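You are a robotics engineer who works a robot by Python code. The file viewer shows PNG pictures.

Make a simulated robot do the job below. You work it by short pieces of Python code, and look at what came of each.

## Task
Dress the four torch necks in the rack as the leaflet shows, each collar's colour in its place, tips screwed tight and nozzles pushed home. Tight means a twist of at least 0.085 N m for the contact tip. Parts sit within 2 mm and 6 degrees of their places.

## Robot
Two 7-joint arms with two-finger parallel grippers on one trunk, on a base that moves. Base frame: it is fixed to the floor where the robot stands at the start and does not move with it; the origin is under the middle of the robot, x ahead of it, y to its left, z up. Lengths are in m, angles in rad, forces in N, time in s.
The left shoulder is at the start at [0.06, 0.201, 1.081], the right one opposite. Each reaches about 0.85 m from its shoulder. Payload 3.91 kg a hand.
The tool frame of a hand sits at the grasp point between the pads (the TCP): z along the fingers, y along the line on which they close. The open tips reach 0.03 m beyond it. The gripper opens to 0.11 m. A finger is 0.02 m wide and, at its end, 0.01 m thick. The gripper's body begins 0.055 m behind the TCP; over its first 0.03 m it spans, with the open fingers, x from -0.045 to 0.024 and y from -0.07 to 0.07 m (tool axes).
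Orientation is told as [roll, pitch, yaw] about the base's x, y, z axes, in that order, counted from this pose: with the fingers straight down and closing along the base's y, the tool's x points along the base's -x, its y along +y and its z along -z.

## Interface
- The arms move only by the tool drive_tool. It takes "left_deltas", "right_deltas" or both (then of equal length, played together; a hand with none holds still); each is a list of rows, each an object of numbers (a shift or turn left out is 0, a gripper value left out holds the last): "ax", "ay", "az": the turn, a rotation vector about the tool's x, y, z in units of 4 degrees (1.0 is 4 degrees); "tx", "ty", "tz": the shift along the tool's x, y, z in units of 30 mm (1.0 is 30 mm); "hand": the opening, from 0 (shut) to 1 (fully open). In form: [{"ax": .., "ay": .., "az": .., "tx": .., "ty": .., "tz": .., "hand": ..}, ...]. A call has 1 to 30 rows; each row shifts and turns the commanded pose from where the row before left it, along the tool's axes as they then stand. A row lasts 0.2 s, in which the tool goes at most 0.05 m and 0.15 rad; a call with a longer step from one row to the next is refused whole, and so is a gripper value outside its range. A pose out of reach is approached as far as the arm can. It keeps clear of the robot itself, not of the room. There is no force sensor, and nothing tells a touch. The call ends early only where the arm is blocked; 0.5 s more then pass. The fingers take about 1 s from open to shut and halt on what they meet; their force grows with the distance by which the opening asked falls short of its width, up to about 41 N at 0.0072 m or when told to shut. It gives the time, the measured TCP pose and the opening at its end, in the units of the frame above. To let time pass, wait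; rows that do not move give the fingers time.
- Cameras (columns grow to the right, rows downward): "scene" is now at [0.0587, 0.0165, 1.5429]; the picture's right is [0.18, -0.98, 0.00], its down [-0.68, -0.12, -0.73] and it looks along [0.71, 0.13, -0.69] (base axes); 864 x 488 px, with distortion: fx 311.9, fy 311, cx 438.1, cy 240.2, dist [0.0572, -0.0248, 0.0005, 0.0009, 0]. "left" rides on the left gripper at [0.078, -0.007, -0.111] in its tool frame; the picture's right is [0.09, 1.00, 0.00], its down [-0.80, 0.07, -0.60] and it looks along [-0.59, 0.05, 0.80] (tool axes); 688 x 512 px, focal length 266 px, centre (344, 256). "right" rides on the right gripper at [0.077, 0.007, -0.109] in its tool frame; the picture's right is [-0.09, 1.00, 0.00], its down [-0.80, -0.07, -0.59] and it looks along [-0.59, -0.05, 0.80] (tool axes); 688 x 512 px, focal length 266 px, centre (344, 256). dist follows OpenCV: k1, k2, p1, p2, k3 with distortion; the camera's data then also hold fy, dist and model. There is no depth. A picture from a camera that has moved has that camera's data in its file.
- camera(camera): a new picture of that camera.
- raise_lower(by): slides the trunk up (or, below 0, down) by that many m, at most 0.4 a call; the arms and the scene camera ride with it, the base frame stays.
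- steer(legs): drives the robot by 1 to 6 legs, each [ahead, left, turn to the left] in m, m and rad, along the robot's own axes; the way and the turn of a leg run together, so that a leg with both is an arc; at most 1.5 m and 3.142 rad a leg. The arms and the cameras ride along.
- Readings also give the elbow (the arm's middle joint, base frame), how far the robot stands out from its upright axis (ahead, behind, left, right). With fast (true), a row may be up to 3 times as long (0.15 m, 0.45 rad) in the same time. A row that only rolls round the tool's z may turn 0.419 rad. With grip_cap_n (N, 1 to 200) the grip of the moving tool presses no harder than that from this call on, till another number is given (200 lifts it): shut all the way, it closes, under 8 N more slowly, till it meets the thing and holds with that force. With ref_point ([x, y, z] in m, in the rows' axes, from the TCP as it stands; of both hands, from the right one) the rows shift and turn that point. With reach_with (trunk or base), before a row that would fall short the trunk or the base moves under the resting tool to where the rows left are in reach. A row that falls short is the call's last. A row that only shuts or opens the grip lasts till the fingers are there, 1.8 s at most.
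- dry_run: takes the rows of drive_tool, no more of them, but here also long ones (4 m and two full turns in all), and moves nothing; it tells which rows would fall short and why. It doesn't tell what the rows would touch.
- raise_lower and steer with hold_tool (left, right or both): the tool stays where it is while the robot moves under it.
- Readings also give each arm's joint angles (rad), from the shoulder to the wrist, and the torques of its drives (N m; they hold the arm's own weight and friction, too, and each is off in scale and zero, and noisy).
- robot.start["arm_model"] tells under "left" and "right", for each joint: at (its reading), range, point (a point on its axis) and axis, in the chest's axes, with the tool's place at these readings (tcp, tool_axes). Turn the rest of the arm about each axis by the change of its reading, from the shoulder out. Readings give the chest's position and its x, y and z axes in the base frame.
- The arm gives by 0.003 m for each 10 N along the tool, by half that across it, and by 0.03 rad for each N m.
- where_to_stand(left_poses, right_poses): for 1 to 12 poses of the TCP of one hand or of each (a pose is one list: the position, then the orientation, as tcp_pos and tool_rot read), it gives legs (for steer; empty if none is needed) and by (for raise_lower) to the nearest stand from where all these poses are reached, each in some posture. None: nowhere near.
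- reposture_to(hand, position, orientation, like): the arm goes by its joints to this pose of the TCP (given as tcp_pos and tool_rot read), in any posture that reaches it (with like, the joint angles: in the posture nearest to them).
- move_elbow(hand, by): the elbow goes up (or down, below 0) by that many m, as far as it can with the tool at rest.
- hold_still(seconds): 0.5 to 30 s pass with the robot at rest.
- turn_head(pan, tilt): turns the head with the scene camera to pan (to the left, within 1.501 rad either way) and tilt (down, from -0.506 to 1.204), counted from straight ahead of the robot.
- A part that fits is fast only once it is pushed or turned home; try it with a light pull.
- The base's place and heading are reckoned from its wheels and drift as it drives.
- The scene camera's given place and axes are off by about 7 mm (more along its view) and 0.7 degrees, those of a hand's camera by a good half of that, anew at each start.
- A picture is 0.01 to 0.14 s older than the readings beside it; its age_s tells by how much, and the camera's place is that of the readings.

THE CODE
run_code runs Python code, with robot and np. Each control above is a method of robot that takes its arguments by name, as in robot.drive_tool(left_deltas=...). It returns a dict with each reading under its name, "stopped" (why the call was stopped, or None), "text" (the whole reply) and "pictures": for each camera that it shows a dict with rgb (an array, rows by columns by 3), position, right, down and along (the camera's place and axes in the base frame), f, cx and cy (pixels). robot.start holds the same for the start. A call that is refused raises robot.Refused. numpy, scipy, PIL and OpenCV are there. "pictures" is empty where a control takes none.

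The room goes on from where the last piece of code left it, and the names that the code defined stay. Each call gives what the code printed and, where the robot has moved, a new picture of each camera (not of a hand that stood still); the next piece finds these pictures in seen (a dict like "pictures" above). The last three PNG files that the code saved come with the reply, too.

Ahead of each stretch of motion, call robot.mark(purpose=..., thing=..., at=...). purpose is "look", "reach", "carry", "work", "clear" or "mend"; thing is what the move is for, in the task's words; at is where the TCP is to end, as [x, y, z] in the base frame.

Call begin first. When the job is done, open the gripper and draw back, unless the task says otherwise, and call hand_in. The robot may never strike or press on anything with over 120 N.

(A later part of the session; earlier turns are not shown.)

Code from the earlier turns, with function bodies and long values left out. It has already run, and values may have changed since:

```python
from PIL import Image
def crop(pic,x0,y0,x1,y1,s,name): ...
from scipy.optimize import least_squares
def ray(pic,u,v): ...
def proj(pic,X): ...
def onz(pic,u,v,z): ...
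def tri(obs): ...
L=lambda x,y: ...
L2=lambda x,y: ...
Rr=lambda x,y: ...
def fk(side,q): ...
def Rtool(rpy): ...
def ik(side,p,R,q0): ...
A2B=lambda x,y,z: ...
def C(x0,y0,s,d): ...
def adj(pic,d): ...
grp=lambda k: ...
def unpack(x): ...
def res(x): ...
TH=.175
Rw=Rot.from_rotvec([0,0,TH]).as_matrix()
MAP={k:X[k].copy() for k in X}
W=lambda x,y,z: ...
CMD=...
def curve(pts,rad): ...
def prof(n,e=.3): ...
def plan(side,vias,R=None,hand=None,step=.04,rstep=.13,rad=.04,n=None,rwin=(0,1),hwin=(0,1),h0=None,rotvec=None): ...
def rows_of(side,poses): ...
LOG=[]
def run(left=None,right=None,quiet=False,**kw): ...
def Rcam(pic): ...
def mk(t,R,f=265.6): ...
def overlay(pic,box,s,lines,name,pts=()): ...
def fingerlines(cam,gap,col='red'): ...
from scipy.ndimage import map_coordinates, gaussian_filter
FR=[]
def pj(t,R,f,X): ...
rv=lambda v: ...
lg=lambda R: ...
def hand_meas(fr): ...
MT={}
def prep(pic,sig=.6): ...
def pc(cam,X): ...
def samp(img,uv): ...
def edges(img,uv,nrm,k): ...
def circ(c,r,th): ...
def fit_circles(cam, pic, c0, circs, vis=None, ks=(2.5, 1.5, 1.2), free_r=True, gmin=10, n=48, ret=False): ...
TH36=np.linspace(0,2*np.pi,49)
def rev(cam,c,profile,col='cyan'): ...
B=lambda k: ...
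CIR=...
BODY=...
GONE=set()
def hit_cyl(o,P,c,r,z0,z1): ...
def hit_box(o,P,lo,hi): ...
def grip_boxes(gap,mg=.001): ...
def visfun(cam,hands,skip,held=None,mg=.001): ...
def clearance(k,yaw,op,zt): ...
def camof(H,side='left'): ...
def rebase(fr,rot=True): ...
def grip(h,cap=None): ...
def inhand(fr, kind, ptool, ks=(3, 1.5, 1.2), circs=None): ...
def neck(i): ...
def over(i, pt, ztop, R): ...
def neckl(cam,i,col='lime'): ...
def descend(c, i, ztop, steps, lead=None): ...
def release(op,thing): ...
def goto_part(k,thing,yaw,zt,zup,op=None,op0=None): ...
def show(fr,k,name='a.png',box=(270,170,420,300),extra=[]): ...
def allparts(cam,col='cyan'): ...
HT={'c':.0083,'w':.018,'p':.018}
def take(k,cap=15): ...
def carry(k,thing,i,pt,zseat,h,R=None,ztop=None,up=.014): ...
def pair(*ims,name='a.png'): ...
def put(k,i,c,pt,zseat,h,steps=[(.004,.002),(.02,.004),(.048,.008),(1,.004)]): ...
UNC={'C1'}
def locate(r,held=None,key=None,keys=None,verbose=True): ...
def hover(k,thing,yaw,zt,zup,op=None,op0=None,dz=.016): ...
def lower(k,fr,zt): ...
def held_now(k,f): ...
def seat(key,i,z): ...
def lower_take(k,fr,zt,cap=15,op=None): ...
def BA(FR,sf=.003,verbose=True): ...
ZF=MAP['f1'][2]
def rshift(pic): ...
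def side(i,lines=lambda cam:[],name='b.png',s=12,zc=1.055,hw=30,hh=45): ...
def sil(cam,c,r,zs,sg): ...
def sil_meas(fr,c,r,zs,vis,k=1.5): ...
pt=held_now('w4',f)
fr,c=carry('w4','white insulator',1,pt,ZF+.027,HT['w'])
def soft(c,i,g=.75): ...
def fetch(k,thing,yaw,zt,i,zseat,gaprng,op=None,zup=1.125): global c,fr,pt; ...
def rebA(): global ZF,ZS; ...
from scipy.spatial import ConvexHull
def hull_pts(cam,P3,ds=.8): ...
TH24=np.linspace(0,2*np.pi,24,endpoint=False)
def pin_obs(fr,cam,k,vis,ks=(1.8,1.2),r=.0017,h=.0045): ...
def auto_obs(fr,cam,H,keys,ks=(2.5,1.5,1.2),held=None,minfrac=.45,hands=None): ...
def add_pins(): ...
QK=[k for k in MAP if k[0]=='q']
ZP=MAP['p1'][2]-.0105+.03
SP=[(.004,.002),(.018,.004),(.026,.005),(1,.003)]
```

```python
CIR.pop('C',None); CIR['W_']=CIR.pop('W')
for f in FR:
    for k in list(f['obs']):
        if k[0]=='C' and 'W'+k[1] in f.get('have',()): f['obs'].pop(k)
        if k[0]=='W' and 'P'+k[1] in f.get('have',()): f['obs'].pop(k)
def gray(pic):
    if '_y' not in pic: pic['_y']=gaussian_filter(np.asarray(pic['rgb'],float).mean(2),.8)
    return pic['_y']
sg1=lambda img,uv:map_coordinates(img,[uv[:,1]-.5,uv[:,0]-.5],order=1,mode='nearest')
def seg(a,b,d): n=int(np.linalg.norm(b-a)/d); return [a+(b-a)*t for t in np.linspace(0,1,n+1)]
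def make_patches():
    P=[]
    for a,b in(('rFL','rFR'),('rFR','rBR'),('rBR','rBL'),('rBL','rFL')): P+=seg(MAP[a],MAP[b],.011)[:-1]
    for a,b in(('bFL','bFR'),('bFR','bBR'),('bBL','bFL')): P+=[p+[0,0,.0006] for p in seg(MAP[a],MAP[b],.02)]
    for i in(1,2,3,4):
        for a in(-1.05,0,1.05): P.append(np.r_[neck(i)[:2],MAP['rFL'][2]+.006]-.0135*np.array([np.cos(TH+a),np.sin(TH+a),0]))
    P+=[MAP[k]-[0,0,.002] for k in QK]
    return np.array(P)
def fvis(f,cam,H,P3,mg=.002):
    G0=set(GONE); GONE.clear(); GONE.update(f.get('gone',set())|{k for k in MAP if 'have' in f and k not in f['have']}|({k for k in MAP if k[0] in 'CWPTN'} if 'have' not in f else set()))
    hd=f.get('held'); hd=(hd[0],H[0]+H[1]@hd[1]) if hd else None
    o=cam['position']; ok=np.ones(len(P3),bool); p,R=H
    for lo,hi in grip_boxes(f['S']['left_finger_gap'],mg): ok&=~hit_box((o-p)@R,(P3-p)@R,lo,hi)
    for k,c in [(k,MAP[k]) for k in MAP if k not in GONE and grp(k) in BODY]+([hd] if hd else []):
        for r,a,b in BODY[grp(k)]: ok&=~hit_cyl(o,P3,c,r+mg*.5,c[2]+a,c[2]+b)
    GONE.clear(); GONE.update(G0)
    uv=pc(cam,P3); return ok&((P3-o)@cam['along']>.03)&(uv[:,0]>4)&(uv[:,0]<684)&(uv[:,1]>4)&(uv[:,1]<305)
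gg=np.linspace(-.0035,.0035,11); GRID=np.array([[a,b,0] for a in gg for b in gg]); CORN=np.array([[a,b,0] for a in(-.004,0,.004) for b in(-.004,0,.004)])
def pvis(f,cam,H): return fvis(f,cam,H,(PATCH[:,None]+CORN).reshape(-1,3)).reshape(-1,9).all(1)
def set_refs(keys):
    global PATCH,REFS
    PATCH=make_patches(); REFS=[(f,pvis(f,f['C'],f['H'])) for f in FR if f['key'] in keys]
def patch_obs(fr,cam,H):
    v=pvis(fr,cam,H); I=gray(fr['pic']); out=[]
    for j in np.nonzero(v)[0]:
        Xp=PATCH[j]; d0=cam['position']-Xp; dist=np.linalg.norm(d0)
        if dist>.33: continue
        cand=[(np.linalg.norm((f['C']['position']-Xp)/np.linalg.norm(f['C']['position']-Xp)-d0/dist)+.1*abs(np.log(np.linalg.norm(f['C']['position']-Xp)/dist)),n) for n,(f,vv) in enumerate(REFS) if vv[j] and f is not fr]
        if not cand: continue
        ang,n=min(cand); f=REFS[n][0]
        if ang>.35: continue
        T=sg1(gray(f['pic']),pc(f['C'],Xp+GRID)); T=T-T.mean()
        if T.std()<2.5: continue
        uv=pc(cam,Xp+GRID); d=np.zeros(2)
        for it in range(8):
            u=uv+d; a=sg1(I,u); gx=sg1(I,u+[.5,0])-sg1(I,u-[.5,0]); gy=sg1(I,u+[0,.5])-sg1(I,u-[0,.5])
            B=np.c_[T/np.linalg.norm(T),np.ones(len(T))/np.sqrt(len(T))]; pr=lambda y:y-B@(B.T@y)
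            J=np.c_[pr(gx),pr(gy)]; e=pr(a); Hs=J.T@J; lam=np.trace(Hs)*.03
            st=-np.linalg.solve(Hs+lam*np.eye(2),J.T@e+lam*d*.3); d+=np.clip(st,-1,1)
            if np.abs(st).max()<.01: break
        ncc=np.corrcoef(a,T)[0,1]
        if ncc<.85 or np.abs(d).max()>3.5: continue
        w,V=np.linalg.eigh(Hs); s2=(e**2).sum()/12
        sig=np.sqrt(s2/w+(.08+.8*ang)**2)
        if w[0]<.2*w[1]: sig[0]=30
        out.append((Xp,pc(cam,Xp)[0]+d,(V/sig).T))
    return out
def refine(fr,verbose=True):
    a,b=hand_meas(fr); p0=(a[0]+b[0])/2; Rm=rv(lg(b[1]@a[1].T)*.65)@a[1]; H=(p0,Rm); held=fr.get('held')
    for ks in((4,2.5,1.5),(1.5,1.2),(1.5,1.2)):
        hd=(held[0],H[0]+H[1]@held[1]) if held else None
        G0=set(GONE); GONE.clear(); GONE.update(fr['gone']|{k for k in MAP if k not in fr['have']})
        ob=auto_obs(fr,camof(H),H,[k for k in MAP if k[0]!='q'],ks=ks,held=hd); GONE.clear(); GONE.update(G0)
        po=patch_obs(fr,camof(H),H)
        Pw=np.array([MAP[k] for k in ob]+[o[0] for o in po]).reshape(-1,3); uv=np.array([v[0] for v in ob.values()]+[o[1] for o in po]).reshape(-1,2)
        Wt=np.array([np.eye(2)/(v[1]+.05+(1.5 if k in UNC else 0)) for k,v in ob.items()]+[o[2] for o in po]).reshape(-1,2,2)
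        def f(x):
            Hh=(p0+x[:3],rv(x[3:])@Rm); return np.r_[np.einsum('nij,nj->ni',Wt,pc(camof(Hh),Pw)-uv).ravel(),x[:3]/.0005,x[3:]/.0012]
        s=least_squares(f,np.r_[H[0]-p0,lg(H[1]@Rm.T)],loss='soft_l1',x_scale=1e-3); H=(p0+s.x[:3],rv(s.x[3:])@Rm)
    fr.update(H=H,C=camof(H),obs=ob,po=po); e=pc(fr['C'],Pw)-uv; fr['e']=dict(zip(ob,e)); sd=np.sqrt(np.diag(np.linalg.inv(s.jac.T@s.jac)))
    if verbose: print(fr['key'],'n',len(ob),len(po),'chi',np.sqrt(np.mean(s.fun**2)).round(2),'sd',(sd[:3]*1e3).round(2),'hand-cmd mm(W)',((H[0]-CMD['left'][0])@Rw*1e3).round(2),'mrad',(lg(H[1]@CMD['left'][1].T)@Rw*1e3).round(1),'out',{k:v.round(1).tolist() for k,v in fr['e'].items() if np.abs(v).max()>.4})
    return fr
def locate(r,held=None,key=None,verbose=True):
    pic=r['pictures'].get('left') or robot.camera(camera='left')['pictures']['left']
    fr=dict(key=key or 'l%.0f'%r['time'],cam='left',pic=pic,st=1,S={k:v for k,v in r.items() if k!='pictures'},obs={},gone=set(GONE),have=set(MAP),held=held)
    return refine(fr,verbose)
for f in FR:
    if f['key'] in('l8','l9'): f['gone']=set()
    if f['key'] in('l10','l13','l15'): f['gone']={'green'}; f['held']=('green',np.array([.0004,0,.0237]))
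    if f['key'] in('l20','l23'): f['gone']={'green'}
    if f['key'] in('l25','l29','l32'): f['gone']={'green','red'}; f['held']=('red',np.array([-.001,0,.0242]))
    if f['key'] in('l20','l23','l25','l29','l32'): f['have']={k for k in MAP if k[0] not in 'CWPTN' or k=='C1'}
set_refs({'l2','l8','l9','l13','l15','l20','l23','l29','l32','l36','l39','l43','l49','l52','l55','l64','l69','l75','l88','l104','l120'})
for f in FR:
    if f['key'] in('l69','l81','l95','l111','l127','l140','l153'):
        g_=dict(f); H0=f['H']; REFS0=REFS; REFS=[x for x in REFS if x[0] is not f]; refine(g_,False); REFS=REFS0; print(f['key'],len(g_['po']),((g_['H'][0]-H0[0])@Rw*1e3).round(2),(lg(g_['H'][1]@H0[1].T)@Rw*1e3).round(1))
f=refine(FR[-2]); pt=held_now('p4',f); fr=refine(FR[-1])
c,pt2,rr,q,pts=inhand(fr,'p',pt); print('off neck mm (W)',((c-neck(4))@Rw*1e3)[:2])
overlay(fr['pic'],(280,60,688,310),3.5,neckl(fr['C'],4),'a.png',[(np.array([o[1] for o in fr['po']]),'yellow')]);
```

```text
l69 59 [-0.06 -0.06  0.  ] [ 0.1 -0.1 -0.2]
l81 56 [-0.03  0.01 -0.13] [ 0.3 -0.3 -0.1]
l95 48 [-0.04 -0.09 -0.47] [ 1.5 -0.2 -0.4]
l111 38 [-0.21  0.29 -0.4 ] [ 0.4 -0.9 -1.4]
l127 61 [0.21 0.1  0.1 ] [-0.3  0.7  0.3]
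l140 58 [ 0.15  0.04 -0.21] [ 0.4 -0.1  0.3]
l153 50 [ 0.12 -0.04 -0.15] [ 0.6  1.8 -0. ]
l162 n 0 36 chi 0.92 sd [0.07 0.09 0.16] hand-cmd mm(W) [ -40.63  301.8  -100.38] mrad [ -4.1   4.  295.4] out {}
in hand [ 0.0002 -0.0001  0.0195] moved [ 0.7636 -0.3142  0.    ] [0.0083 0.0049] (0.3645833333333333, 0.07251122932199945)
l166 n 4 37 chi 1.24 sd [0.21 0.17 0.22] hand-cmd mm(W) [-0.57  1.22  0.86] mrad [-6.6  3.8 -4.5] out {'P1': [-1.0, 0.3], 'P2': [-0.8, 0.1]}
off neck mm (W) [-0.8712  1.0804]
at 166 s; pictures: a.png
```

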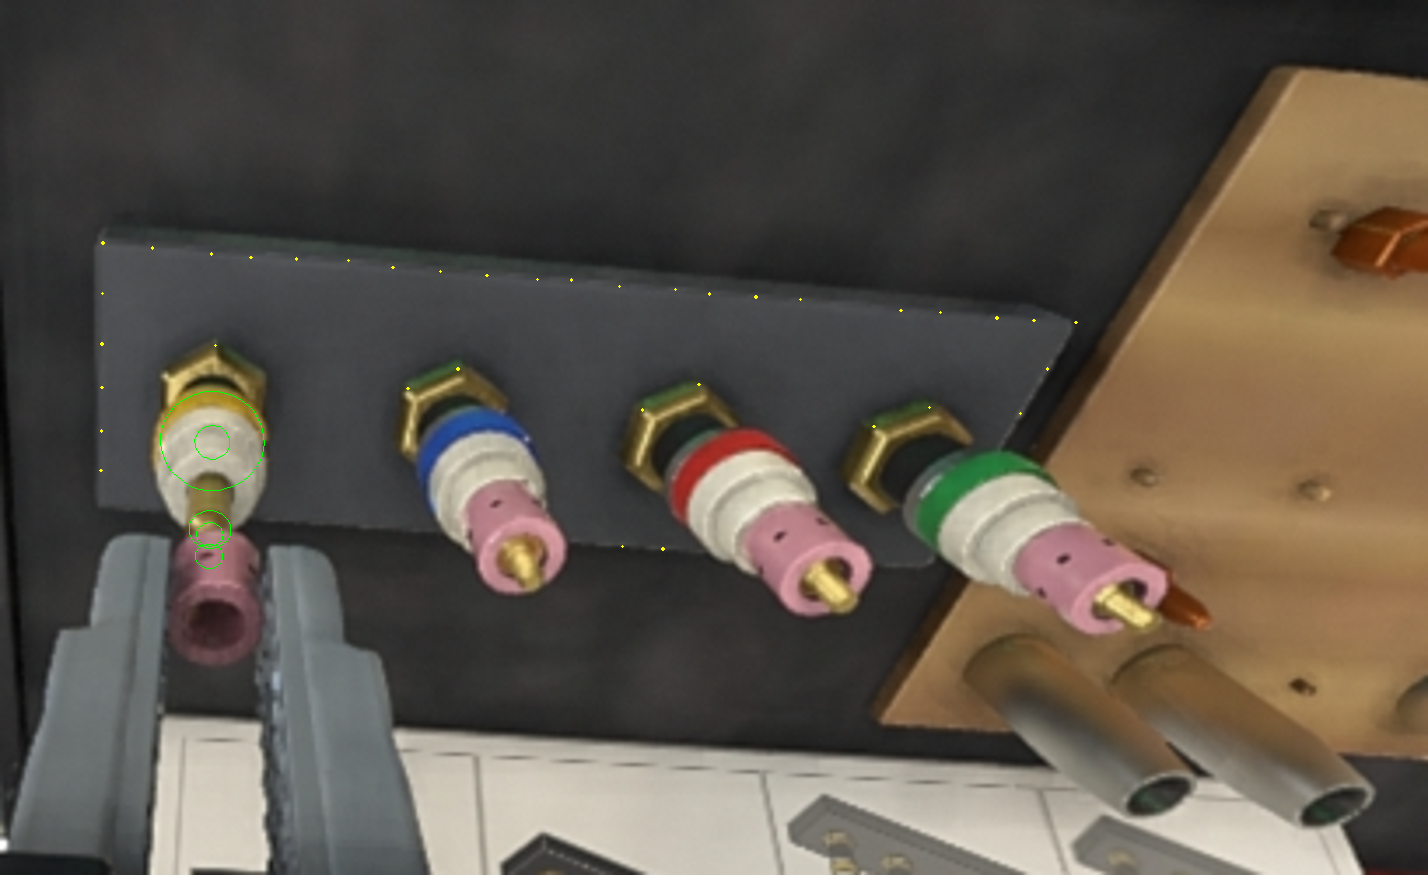

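```python
fr=put('p4',4,soft(c,4,.85),pt,ZF+.0450,HT['p'],[(.002,.001)]+SP)
```

```text
left t 168.5 tcp [0.6733, -0.1921, 1.0742] err mm [ 0.1 -0.1  1.7] rot [-0.006, 0.003, 0.171] gap 0.0148 tq [-4.69, -14.28, 1.74, -5.47, -0.07, -0.15, -0.01] stopped None
l168 n 3 41 chi 1.16 sd [0.18 0.13 0.22] hand-cmd mm(W) [-0.23  0.54  1.42] mrad [-3.   5.3 -3.6] out {'P2': [-0.6, 0.0], 'P3': [-0.2, 0.4]}
expected top: off mm [ 0.1233 -0.4528] above flange 45.55571474524811
at 169 s; pictures: scene, left, a.png
```

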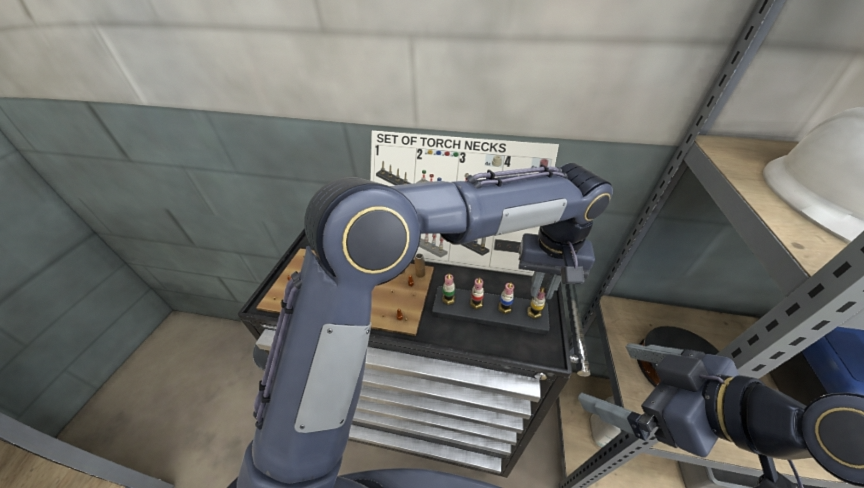

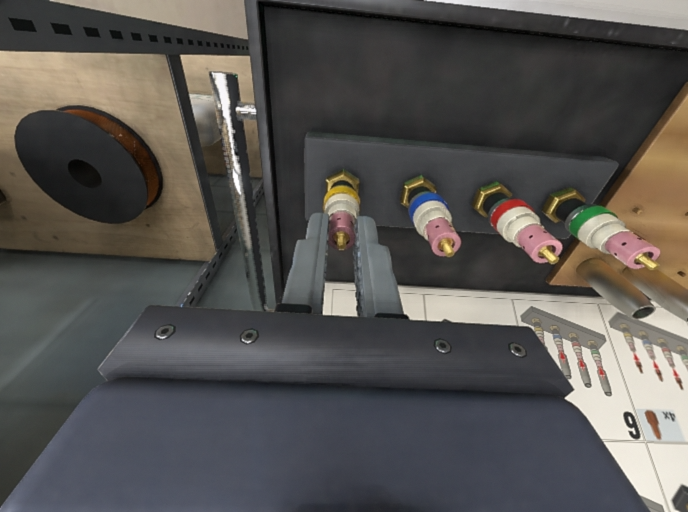

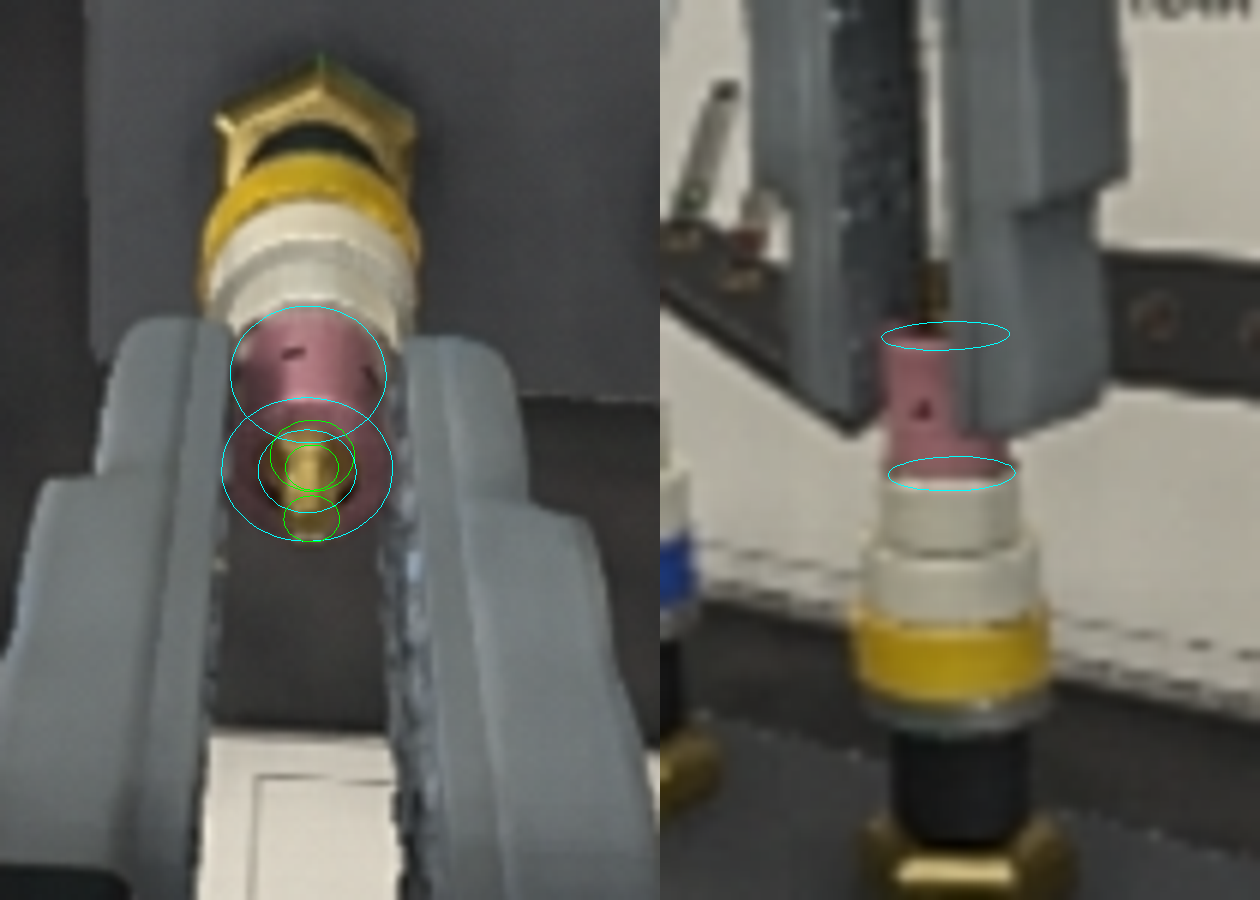

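```python
ZB=MAP['c_red0'][2]-.009; print(ZB,ZF)
F=lambda key:[f for f in FR if f['key']==key][0]
def tipviews(k,n=5):
    c=[]
    for f in FR:
        if f['cam']!='left' or f['st']==0 or k in f.get('gone',()): continue
        B=np.r_[MAP[k][:2],ZB]; P3=np.r_[circ(B,.0075,TH24),circ(B+[0,0,.01],.0075,TH24),circ(B+[0,0,.03],.003,TH24)]
        g_=dict(f); g_['gone']=f.get('gone',set())|{k}
        if fvis(g_,f['C'],f['H'],P3,.001).all(): c.append((float((B-f['C']['position'])@f['C']['along']),f['key']))
    return [F(k_) for _,k_ in sorted(c)[:n]]
rows=[]
for k in('t1','t2','t3','t4'):
    ims=[]
    for f in tipviews(k,5):
        u,v=pc(f['C'],np.r_[MAP[k][:2],ZB+.015])[0].astype(int); ims.append(overlay(f['pic'],(u-30,v-30,u+30,v+30),5,[],None))
    print(k,[f['key'] for f in tipviews(k,5)]); rows.append(ims)
def grid(rows,name):
    w,h=rows[0][0].size; im=Image.new('RGB',(w*max(map(len,rows)),h*len(rows)))
    for a,r_ in enumerate(rows):
        for b,i_ in enumerate(r_): im.paste(i_,(b*w,a*h))
    im.save(name)
grid(rows,'a.png')
f=F('l58'); Image.fromarray(np.asarray(f['pic']['rgb']).astype(np.uint8)).crop((520,320,688,512)).rotate(180).resize((168*6,192*6),Image.LANCZOS).save('b.png')
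f=F('l45'); Image.fromarray(np.asarray(f['pic']['rgb']).astype(np.uint8)).crop((570,320,688,512)).rotate(180).resize((118*6,192*6),Image.LANCZOS).save('c.png')
```

```text
0.9675036894943684 1.0089164677454459
t1 ['l91', 'l106', 'l136', 'l88', 'l149']
t2 ['l25', 'l23', 'l91', 'l149', 'l52']
t3 ['l149', 'l147', 'l8', 'l15', 'l32']
t4 ['l52', 'l9', 'l10', 'l49', 'l162']
at 169 s; pictures: a.png, b.png, c.png
```

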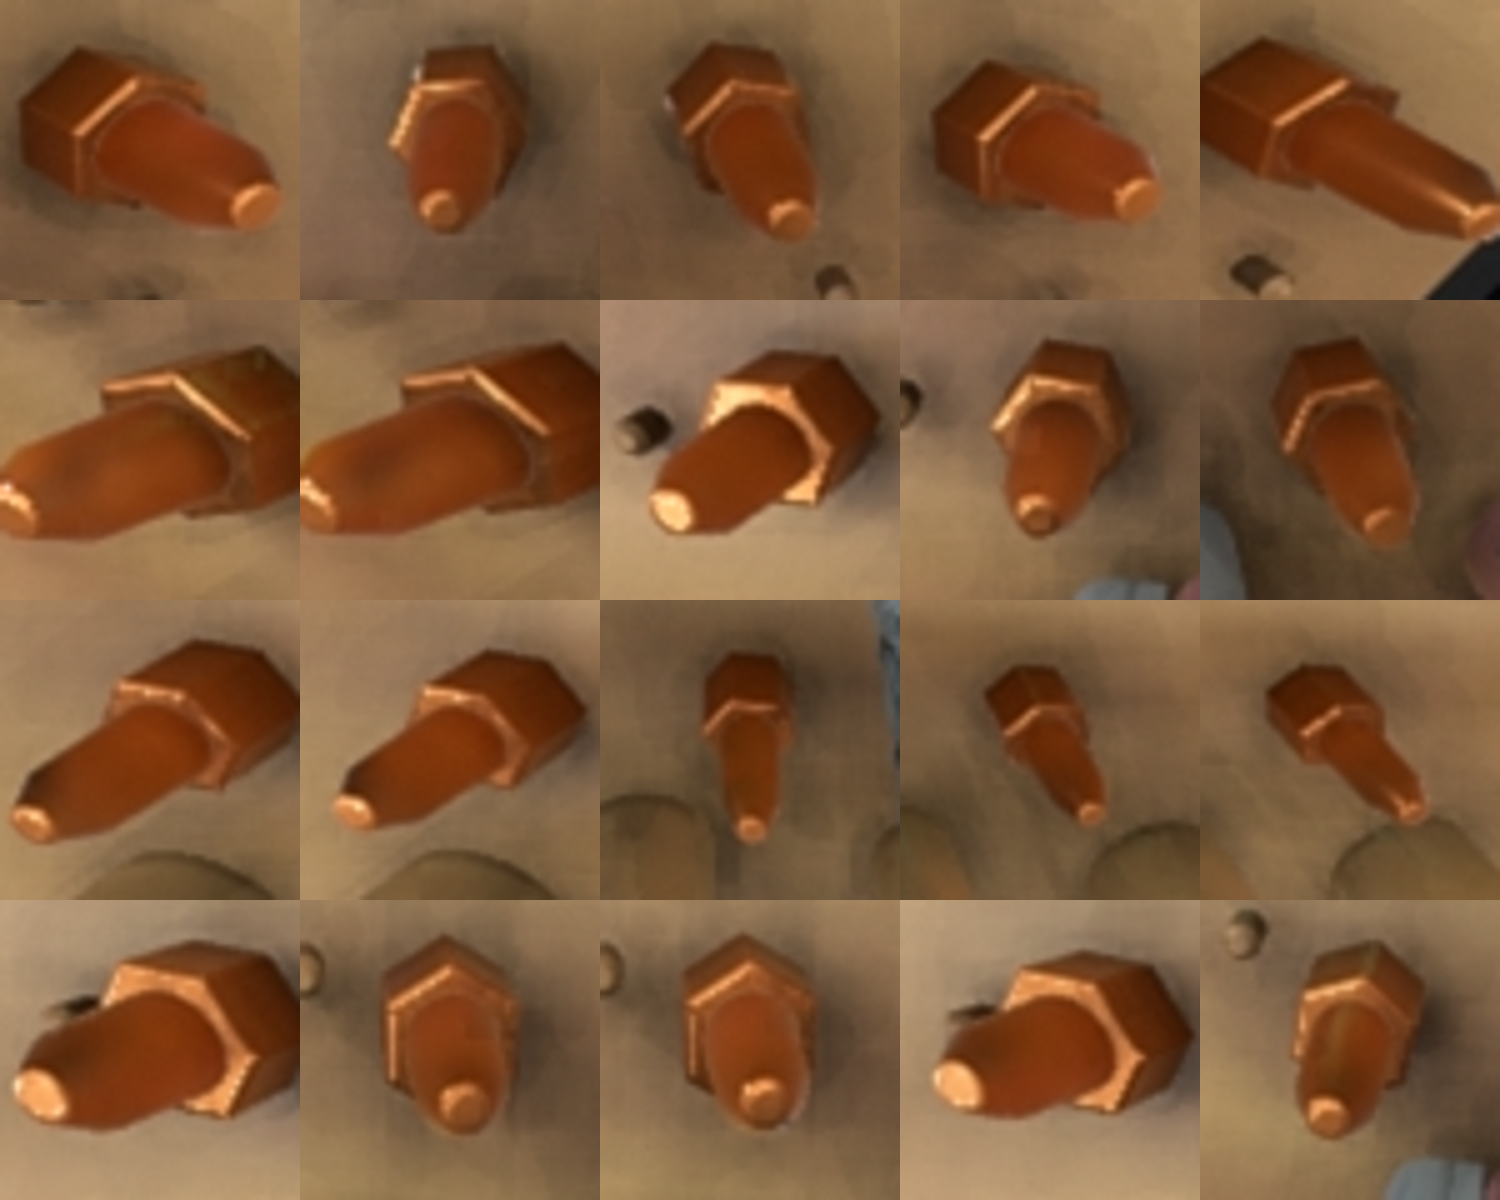

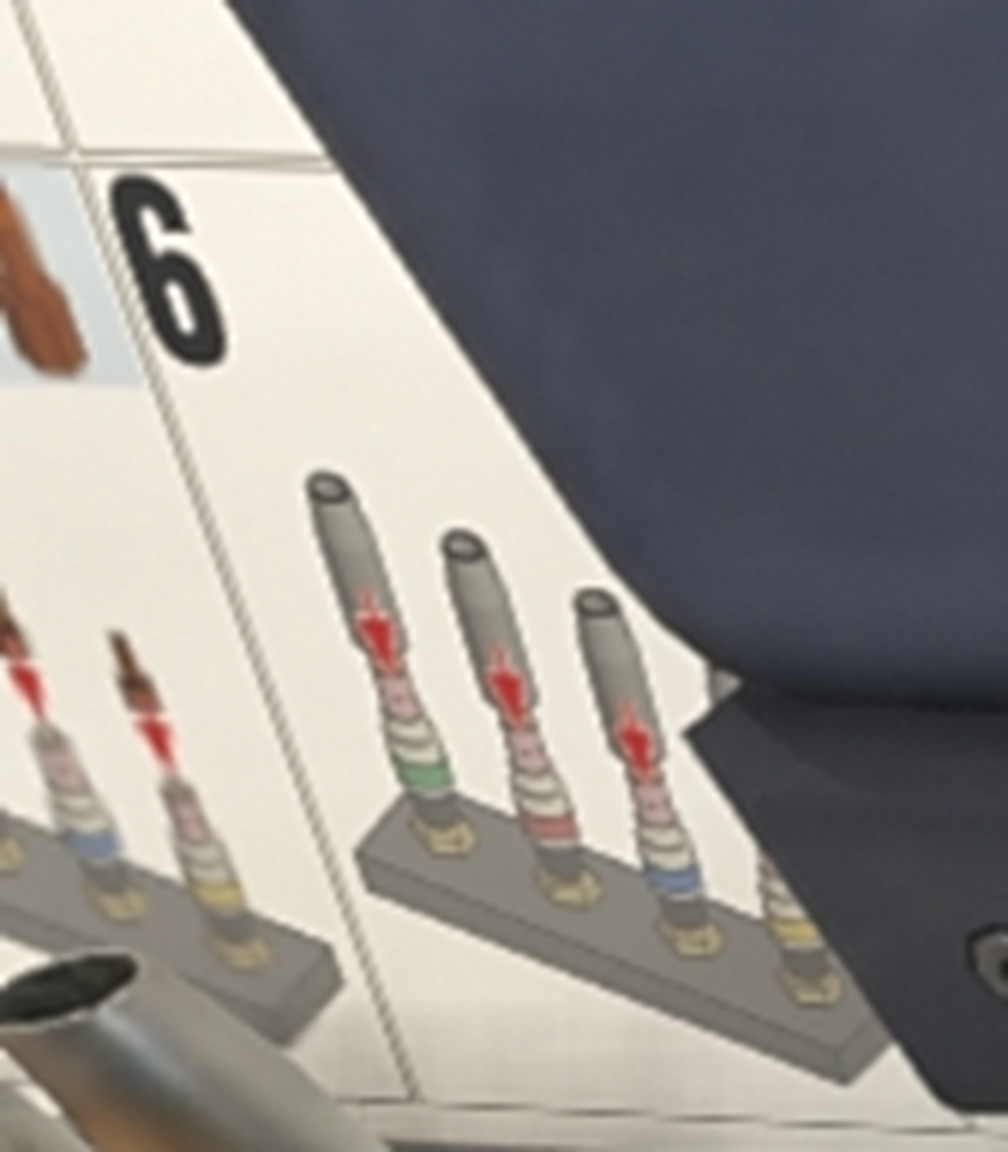

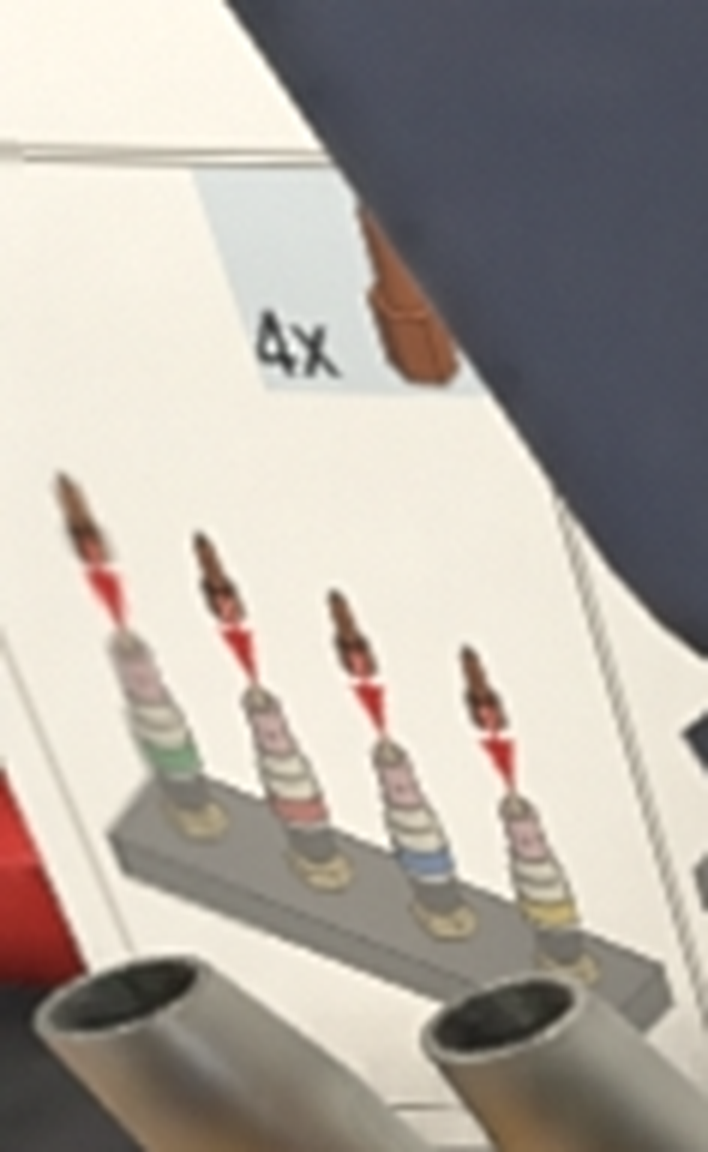

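```python
from matplotlib.path import Path as MPath
```

```text
Traceback (most recent call last):
  File "code57", line 2, in <module>
    from matplotlib.path import Path as MPath
ModuleNotFoundError: No module named 'matplotlib'
at 169 s; pictures: none, as the robot has not moved
```

```python
SH=np.array([.0110,.0105,.0043,.0245,.002,.0305])  # across flats, hex height, stem radius, stem end, end radius, length
def tip_bodies(B,yaw,sh,Rb=np.eye(3)):
    a=yaw+np.arange(6)*np.pi/3; rc=sh[0]/np.sqrt(3); o=np.zeros(3)   # yaw: heading of a corner = hand heading that meets the flats
    hx=np.r_[circ(o,rc,a),circ(o+[0,0,sh[1]],rc,a)]; st=np.r_[circ(o+[0,0,sh[1]],sh[2],TH36[:-1]),circ(o+[0,0,sh[3]],sh[2],TH36[:-1]),circ(o+[0,0,sh[5]],sh[4],TH36[:-1])]
    return [B+hx@Rb.T,B+st@Rb.T]
def outline(cam,bodies,ds=1.):
    out=[]; hl=[ConvexHull(pc(cam,b)) for b in bodies]; off=0
    for n,b in enumerate(bodies):
        uv=pc(cam,b); h=hl[n].vertices; h2=np.roll(h,-1); L=np.linalg.norm(uv[h2]-uv[h],axis=1); cs=np.r_[0,np.cumsum(L)]
        s=np.arange(ds/2,cs[-1],ds); j=np.searchsorted(cs,s)-1; t=(s-cs[j])/L[j]; T=(uv[h2]-uv[h])[j]/L[j][:,None]; u=uv[h][j]*(1-t[:,None])+uv[h2][j]*t[:,None]; ok=np.ones(len(s),bool)
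        for m_ in range(len(bodies)):
            if m_!=n: ok&=(u@hl[m_].equations[:,:2].T+hl[m_].equations[:,2]).max(1)>1.
        out.append(np.c_[h[j]+off,h2[j]+off,t,T[:,1],-T[:,0]][ok]); off+=len(b)
    return np.concatenate(out)
def opts(bodies,o): P=np.concatenate(bodies); return P[o[:,0].astype(int)]*(1-o[:,2:3])+P[o[:,1].astype(int)]*o[:,2:3]
def omeas(f,bodies,k,skip=None,mg=.0008):
    o=outline(f['C'],bodies); P3=opts(bodies,o); uv=pc(f['C'],P3); g_=dict(f); g_['gone']=f.get('gone',set())|{skip}; g_['held']=None if f.get('held') and f['held'][0]==skip else f.get('held')
    d,gr=edges(prep(f['pic']),uv,o[:,3:],k); ok=(gr>6)&fvis(g_,f['C'],f['H'],P3,mg)
    return o[ok],(uv+d[:,None]*o[:,3:])[ok],np.sqrt(np.minimum(gr[ok],40)/40)
TK=['t1','t2','t3','t4']; TV={k:tipviews(k,9) for k in TK}
def tip_cost(k,yaw): return sum(np.minimum(np.abs(((pc(f['C'],opts(b,m_[0]))-m_[1])*m_[0][:,3:]).sum(1)),1).mean() for f in TV[k][:4] for b in [tip_bodies(np.r_[MAP[k][:2],ZB],yaw,SH)] for m_ in [omeas(f,b,2,k)])
ys=TH+np.radians(np.arange(-30,30,5)); x=np.r_[SH,np.array([[*MAP[k][:2],ys[np.argmin([tip_cost(k,y) for y in ys])]] for k in TK]).ravel()]
for kk in(2.5,1.5,1.2,1.2):
    bod=lambda x,j:tip_bodies(np.r_[x[6+3*j:8+3*j],ZB],x[8+3*j],x[:6])
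    D=[(j,f,*omeas(f,bod(x,j),kk,k)) for j,k in enumerate(TK) for f in TV[k]]
    def fun(x):
        B=[bod(x,j) for j in range(4)]; return np.concatenate([((pc(f['C'],opts(B[j],o))-uv)*o[:,3:]).sum(1)*w for j,f,o,uv,w in D])
    s=least_squares(fun,x,loss='cauchy',f_scale=.25,x_scale=np.r_[[1e-3]*6,[1e-3,1e-3,.1]*4]); x=s.x
SH=x[:6]; print(SH*1e3,np.median(np.abs(s.fun))); TYAW={}
for j,k in enumerate(TK):
    print(k,(x[6+3*j:8+3*j]-MAP[k][:2])*1e3,'flats at heading',x[8+3*j]-TH); MAP[k]=np.r_[x[6+3*j:8+3*j],ZB+SH[5]]; TYAW[k]=x[8+3*j]
BODY['t']=BODY['T']=[(SH[0]/np.sqrt(3),-SH[5],SH[1]-SH[5]),(SH[2],SH[1]-SH[5],0)]
rows=[]
for j,k in enumerate(TK):
    ims=[]
    for f in TV[k][:5]:
        u,v=pc(f['C'],np.r_[MAP[k][:2],ZB+.015])[0].astype(int); b=bod(x,j); ims.append(overlay(f['pic'],(u-30,v-30,u+30,v+30),5,[(pc(f['C'],b[0][[6,7,8,9,10,11,6]]),'cyan')],None,[(pc(f['C'],opts(b,outline(f['C'],b,2))),'cyan')]))
    rows.append(ims)
    print([(round(TYAW[k]-TH+n*np.pi/3,2),*map(str,clearance(k,TYAW[k]+n*np.pi/3,.02,ZB+.0025))) for n in(-2,-1,0,1,2,3)])
grid(rows,'a.png')
```

```text
[11.8753 12.0196  3.9607 24.7666  2.1645 30.3926] 0.1603178394716777
t1 [0.1168 0.5188] flats at heading -0.5530638602147097
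t2 [0.127  0.3302] flats at heading -0.5217175953035698
t3 [-0.1367 -0.0658] flats at heading -0.5283402326372304
t4 [-0.15    0.1985] flats at heading -0.8842722756681398
[(np.float64(-2.65), '14.7', 'pin'), (np.float64(-1.6), '7.8', 'pin'), (np.float64(-0.55), '4.9', 'pin'), (np.float64(0.49), '14.7', 'pin'), (np.float64(1.54), '7.8', 'pin'), (np.float64(2.59), '4.9', 'pin')]
[(np.float64(-2.62), '-1.5', 'pin'), (np.float64(-1.57), '5.3', 'pin'), (np.float64(-0.52), '-1.5', 'pin'), (np.float64(0.53), '-1.5', 'pin'), (np.float64(1.57), '5.3', 'pin'), (np.float64(2.62), '-1.5', 'pin')]
[(np.float64(-2.62), '3.0', 'n4'), (np.float64(-1.58), '-0.9', 'n4'), (np.float64(-0.53), '8.4', 'pin'), (np.float64(0.52), '3.0', 'n4'), (np.float64(1.57), '-0.9', 'n4'), (np.float64(2.61), '8.4', 'pin')]
[(np.float64(-2.98), '-1.5', 'pin'), (np.float64(-1.93), '1.9', 'pin'), (np.float64(-0.88), '-1.5', 'pin'), (np.float64(0.16), '-1.5', 'pin'), (np.float64(1.21), '1.9', 'pin'), (np.float64(2.26), '-1.5', 'pin')]
at 169 s; pictures: a.png
```

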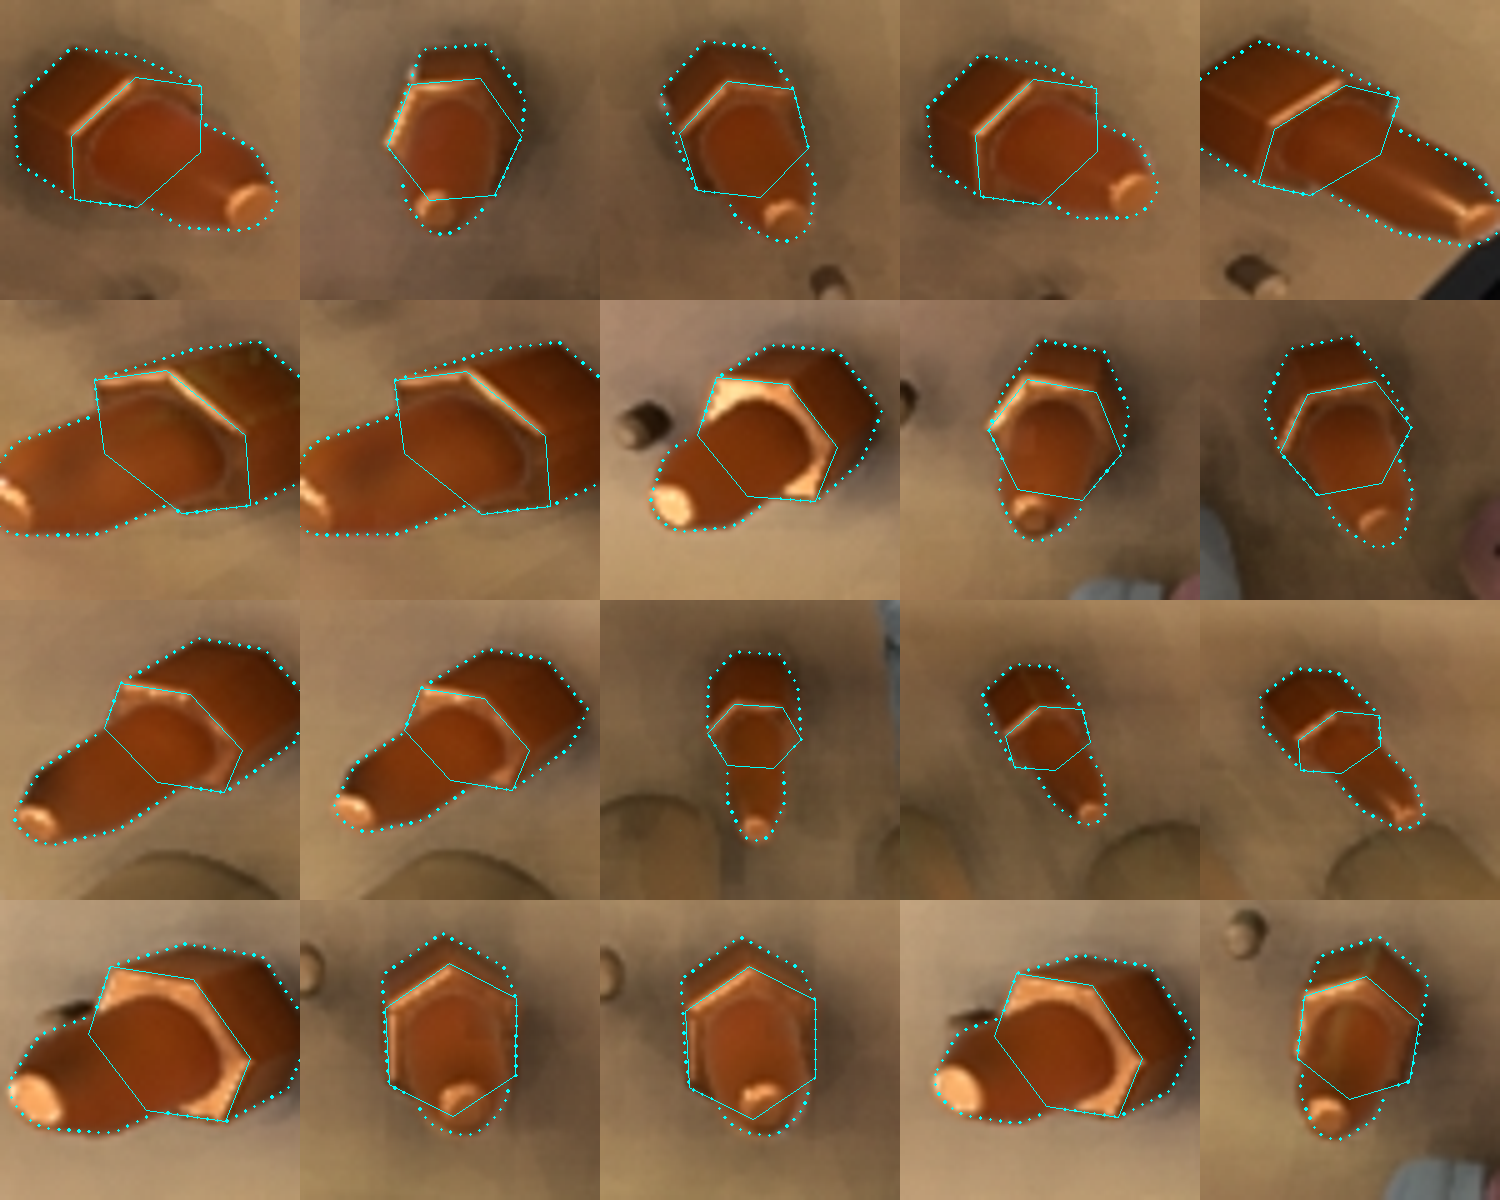

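```python
for _ in range(6):
    r_=robot.camera(camera='left'); print({k:v for k,v in r_.items() if k in('time','left_joint torques','left_finger_gap','left_tcp_pos','left_joint angles')})
print(r_['text'])
print([(l['r']['left_joint angles'][6],l['r']['left_joint torques'][6]) for l in LOG])
print(LOG[-1]['r']['text'])
```

```text
{}
{}
{}
{}
{}
{}
taken
[(0.407, -0.07), (0.442, -0.07), (0.438, -0.02), (0.435, 0.04), (0.583, -0.07), (0.602, -0.01), (0.602, -0.02), (-0.195, -0.05), (0.611, 0.02), (0.611, -0.07), (0.703, -0.06), (0.723, 0.01), (0.724, -0.03), (0.017, -0.03), (0.024, -0.08), (0.787, -0.04), (0.817, -0.01), (0.815, -0.04), (-0.061, -0.03), (-0.058, 0.0), (0.866, -0.02), (0.885, 0.01), (0.885, -0.05), (0.072, 0.03), (0.075, 0.04), (0.59, -0.06), (0.616, -0.06), (0.616, -0.02), (-0.038, 0.02), (-0.042, -0.06), (0.707, -0.05), (0.724, 0.0), (0.723, -0.04), (-0.086, -0.01), (-0.079, 0.05), (0.805, -0.08), (0.82, 0.01), (0.82, -0.04), (-0.506, 0.02), (-0.504, -0.04), (0.874, -0.06), (0.892, -0.04), (0.89, -0.05), (-0.342, 0.01), (-0.337, -0.01), (0.6, -0.05), (0.613, 0.05), (0.616, -0.03), (-0.225, 0.02), (-0.22, 0.02), (0.719, -0.03), (0.731, 0.02), (0.731, -0.01), (0.159, -0.02), (0.162, -0.01), (0.808, -0.07), (0.819, -0.05), (0.82, -0.02), (0.642, -0.01), (0.658, -0.08), (0.871, 0.0), (0.881, -0.01)]
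time: 168.5
left_tcp_pos: [0.6733, -0.1921, 1.0742]
left_tool_rot: [-0.006, 0.003, 0.171]
left_finger_gap: 0.0148
left_joint angles: [-0.606, 0.855, 0.195, 1.187, -0.403, 1.377, 0.881]
left_joint torques: [-4.69, -14.28, 1.74, -5.47, -0.07, -0.15, -0.01]
left_elbow: [0.4414, 0.0084, 1.3407]
right_tcp_pos: [0.5211, -0.3145, 1.1001]
right_tool_rot: [0.0, -0.781, 1.026]
right_finger_gap: 0.1097
right_joint angles: [-0.609, -0.583, -0.532, 2.402, -0.099, 0.738, -0.81]
right_joint torques: [0.48, 4.24, 2.99, -6.01, 0.44, -0.53, -0.06]
right_elbow: [0.1786, -0.5842, 1.3057]
left joints allow a turn about the tool's z of: [4.189, -2.793]
trunk travel left (down, up): [-0.525, 0.065]
robot x, y, heading: [0.1972, -0.1763, 0.178]
stands out: [0.517, 0.287, 0.297, 0.476]
chest position: [0.2007, -0.1773, 1.0813]
chest axes: [[0.9846, 0.1748, -0.0009], [-0.1748, 0.9846, 0.001], [0.0011, -0.0008, 1.0]]
head pan, tilt: [0.182, 0.757]
at 169 s; pictures: none, as the robot has not moved
```

```python
def fit_tip(f,B0,yaw,skip,free_yaw=True,tilt=False,ks=(3,1.8,1.2)):
    x=np.zeros(4); ay=f['H'][1][:,1]
    bod=lambda x:tip_bodies(B0+[x[0],x[1],0],yaw+x[2],SH,rv(ay*x[3]))
    for kk in ks:
        o,uv,w=omeas(f,bod(x),kk,skip,mg=.0005)
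        s=least_squares(lambda x:np.r_[((pc(f['C'],opts(bod(x),o))-uv)*o[:,3:]).sum(1)*w,x[:2]*20,x[2]*(.3 if free_yaw else 300),x[3]*(1 if tilt else 1000)],x,loss='cauchy',f_scale=.25,x_scale=[1e-3,1e-3,.1,.03]); x=s.x
    return B0+[x[0],x[1],0],yaw+x[2],x[3],(len(o),round(float(np.median(np.abs(s.fun))),2)),uv,bod(x)
def tiplines(cam,b,col='cyan'): return [(pc(cam,b[0][[6,7,8,9,10,11,6]]),col),(pc(cam,b[0][[0,1,2,3,4,5,0]]),col),(pc(cam,b[1][96:]),col)]
ZT=ZB+.0062+.03
def tip_hover(k,yaw,op=None,zup=1.125):
    global fr
    fr=hover(k,'contact tip',yaw,ZT,zup,op=op,dz=.029)
    B,y,_,q,uv,b=fit_tip(fr,np.r_[MAP[k][:2],ZB],TH+yaw,k); print('tip off map mm',((B-MAP[k])@Rw*1e3)[:2],'flats',y-TH-yaw,q)
    overlay(fr['pic'],(280,150,410,280),7,fingerlines(mk(*MT['left']),fr['S']['left_finger_gap'])+tiplines(fr['C'],b),'a.png',[(uv,'yellow')])
    return B,y,q
release(.23,'pink diffuser'); seat('P4',4,ZF+.045)
CMD['left'][1]=rv(Rw@np.array([-3.5,2,-2])*1e-3)@CMD['left'][1]
B,y,q=tip_hover('t4',TYAW['t4']-TH+np.pi/3,op=.19)
```

```text
left t 173.9 tcp [0.5665, 0.0696, 1.0338] err mm [-0.7  1.7  1.1] rot [-0.002, -0.002, 0.336] gap 0.023 tq [-3.3, -9.36, 2.0, -5.13, 0.03, 0.05, -0.04] stopped None
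l174 n 0 46 chi 1.1 sd [0.11 0.11 0.2 ] hand-cmd mm(W) [-0.8   1.12  0.48] mrad [-0.7 -0.7 -1.6] out {}
t4 seen False in tool [-0.0006 -0.0012  0.0353]
tip off map mm [ 0.1791 -0.1522] flats -0.03442096602467065 (79, 0.11)
at 174 s; pictures: scene, left, a.png
```

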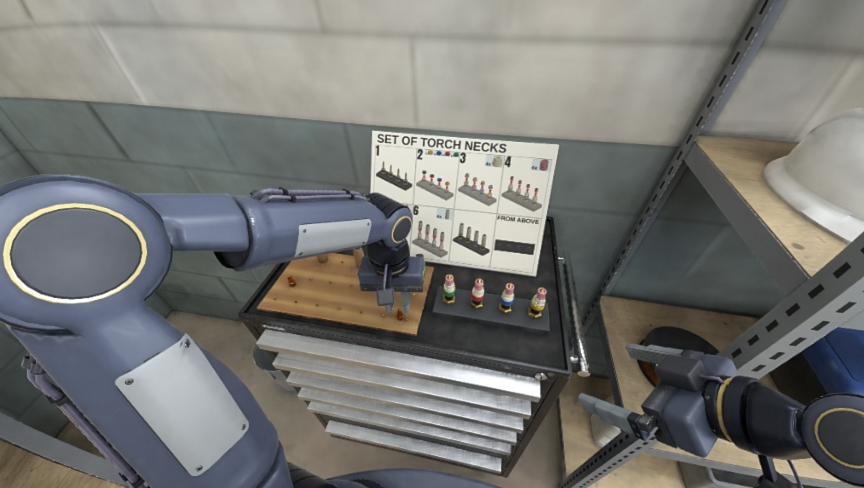

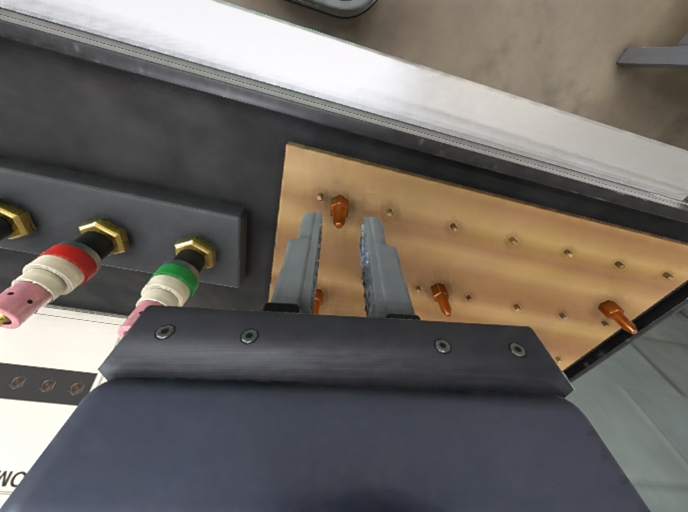

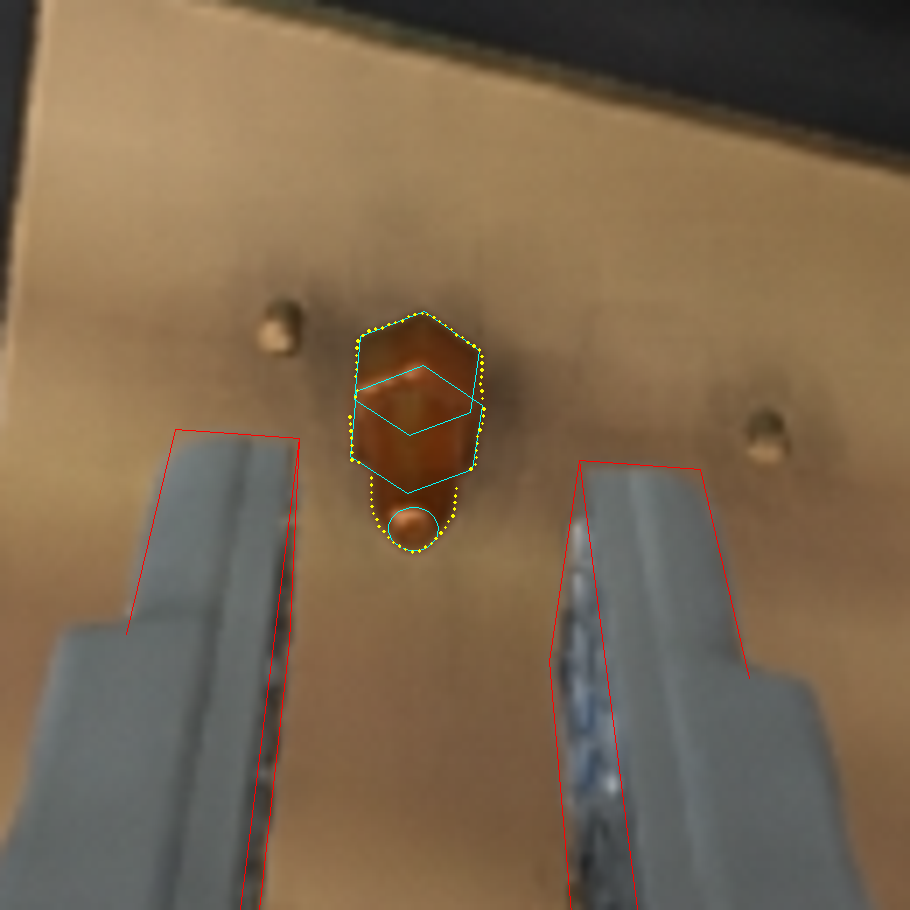

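```python
def tip_take(k,B,cap=15):
    global TB
    MAP[k]=np.r_[B[:2],MAP[k][2]]
    f=lower_take(k,fr,ZT,cap); yaw=np.arctan2(-f['H'][1][1,0],-f['H'][1][0,0])
    B2,y,tl,q,uv,b=fit_tip(f,B,yaw,k); TB=(B2-f['H'][0])@f['H'][1]
    print('foot in tool',TB,'moved',(B2-B)@Rw*1e3,'flats',y-yaw,q,'tilt fit',fit_tip(f,B,yaw,k,tilt=True)[2])
    return overlay(f['pic'],(295,190,390,285),8,fingerlines(mk(*MT['left']),f['S']['left_finger_gap'])+tiplines(f['C'],b),None,[(uv,'yellow')])
a=tip_take('t4',B); a.save('a.png')
```

```text
left t 176.4 tcp [0.5673, 0.068, 1.0044] err mm [-1.1  1.2  1.2] rot [-0.004, -0.002, 0.335] gap 0.0134 tq [-3.12, -9.62, 1.1, -3.68, -0.28, 0.31, -0.01] stopped None
l176 n 0 34 chi 1.48 sd [0.13 0.1  0.2 ] hand-cmd mm(W) [-0.61  0.8   0.83] mrad [-5.3 -0.7 -1.7] out {}
foot in tool [0.     0.0002 0.0366] moved [ 0.1782 -0.2804  0.    ] flats -0.029751717205543204 (68, 0.15) tilt fit -0.0127349027373777
at 176 s; pictures: scene, left, a.png
```

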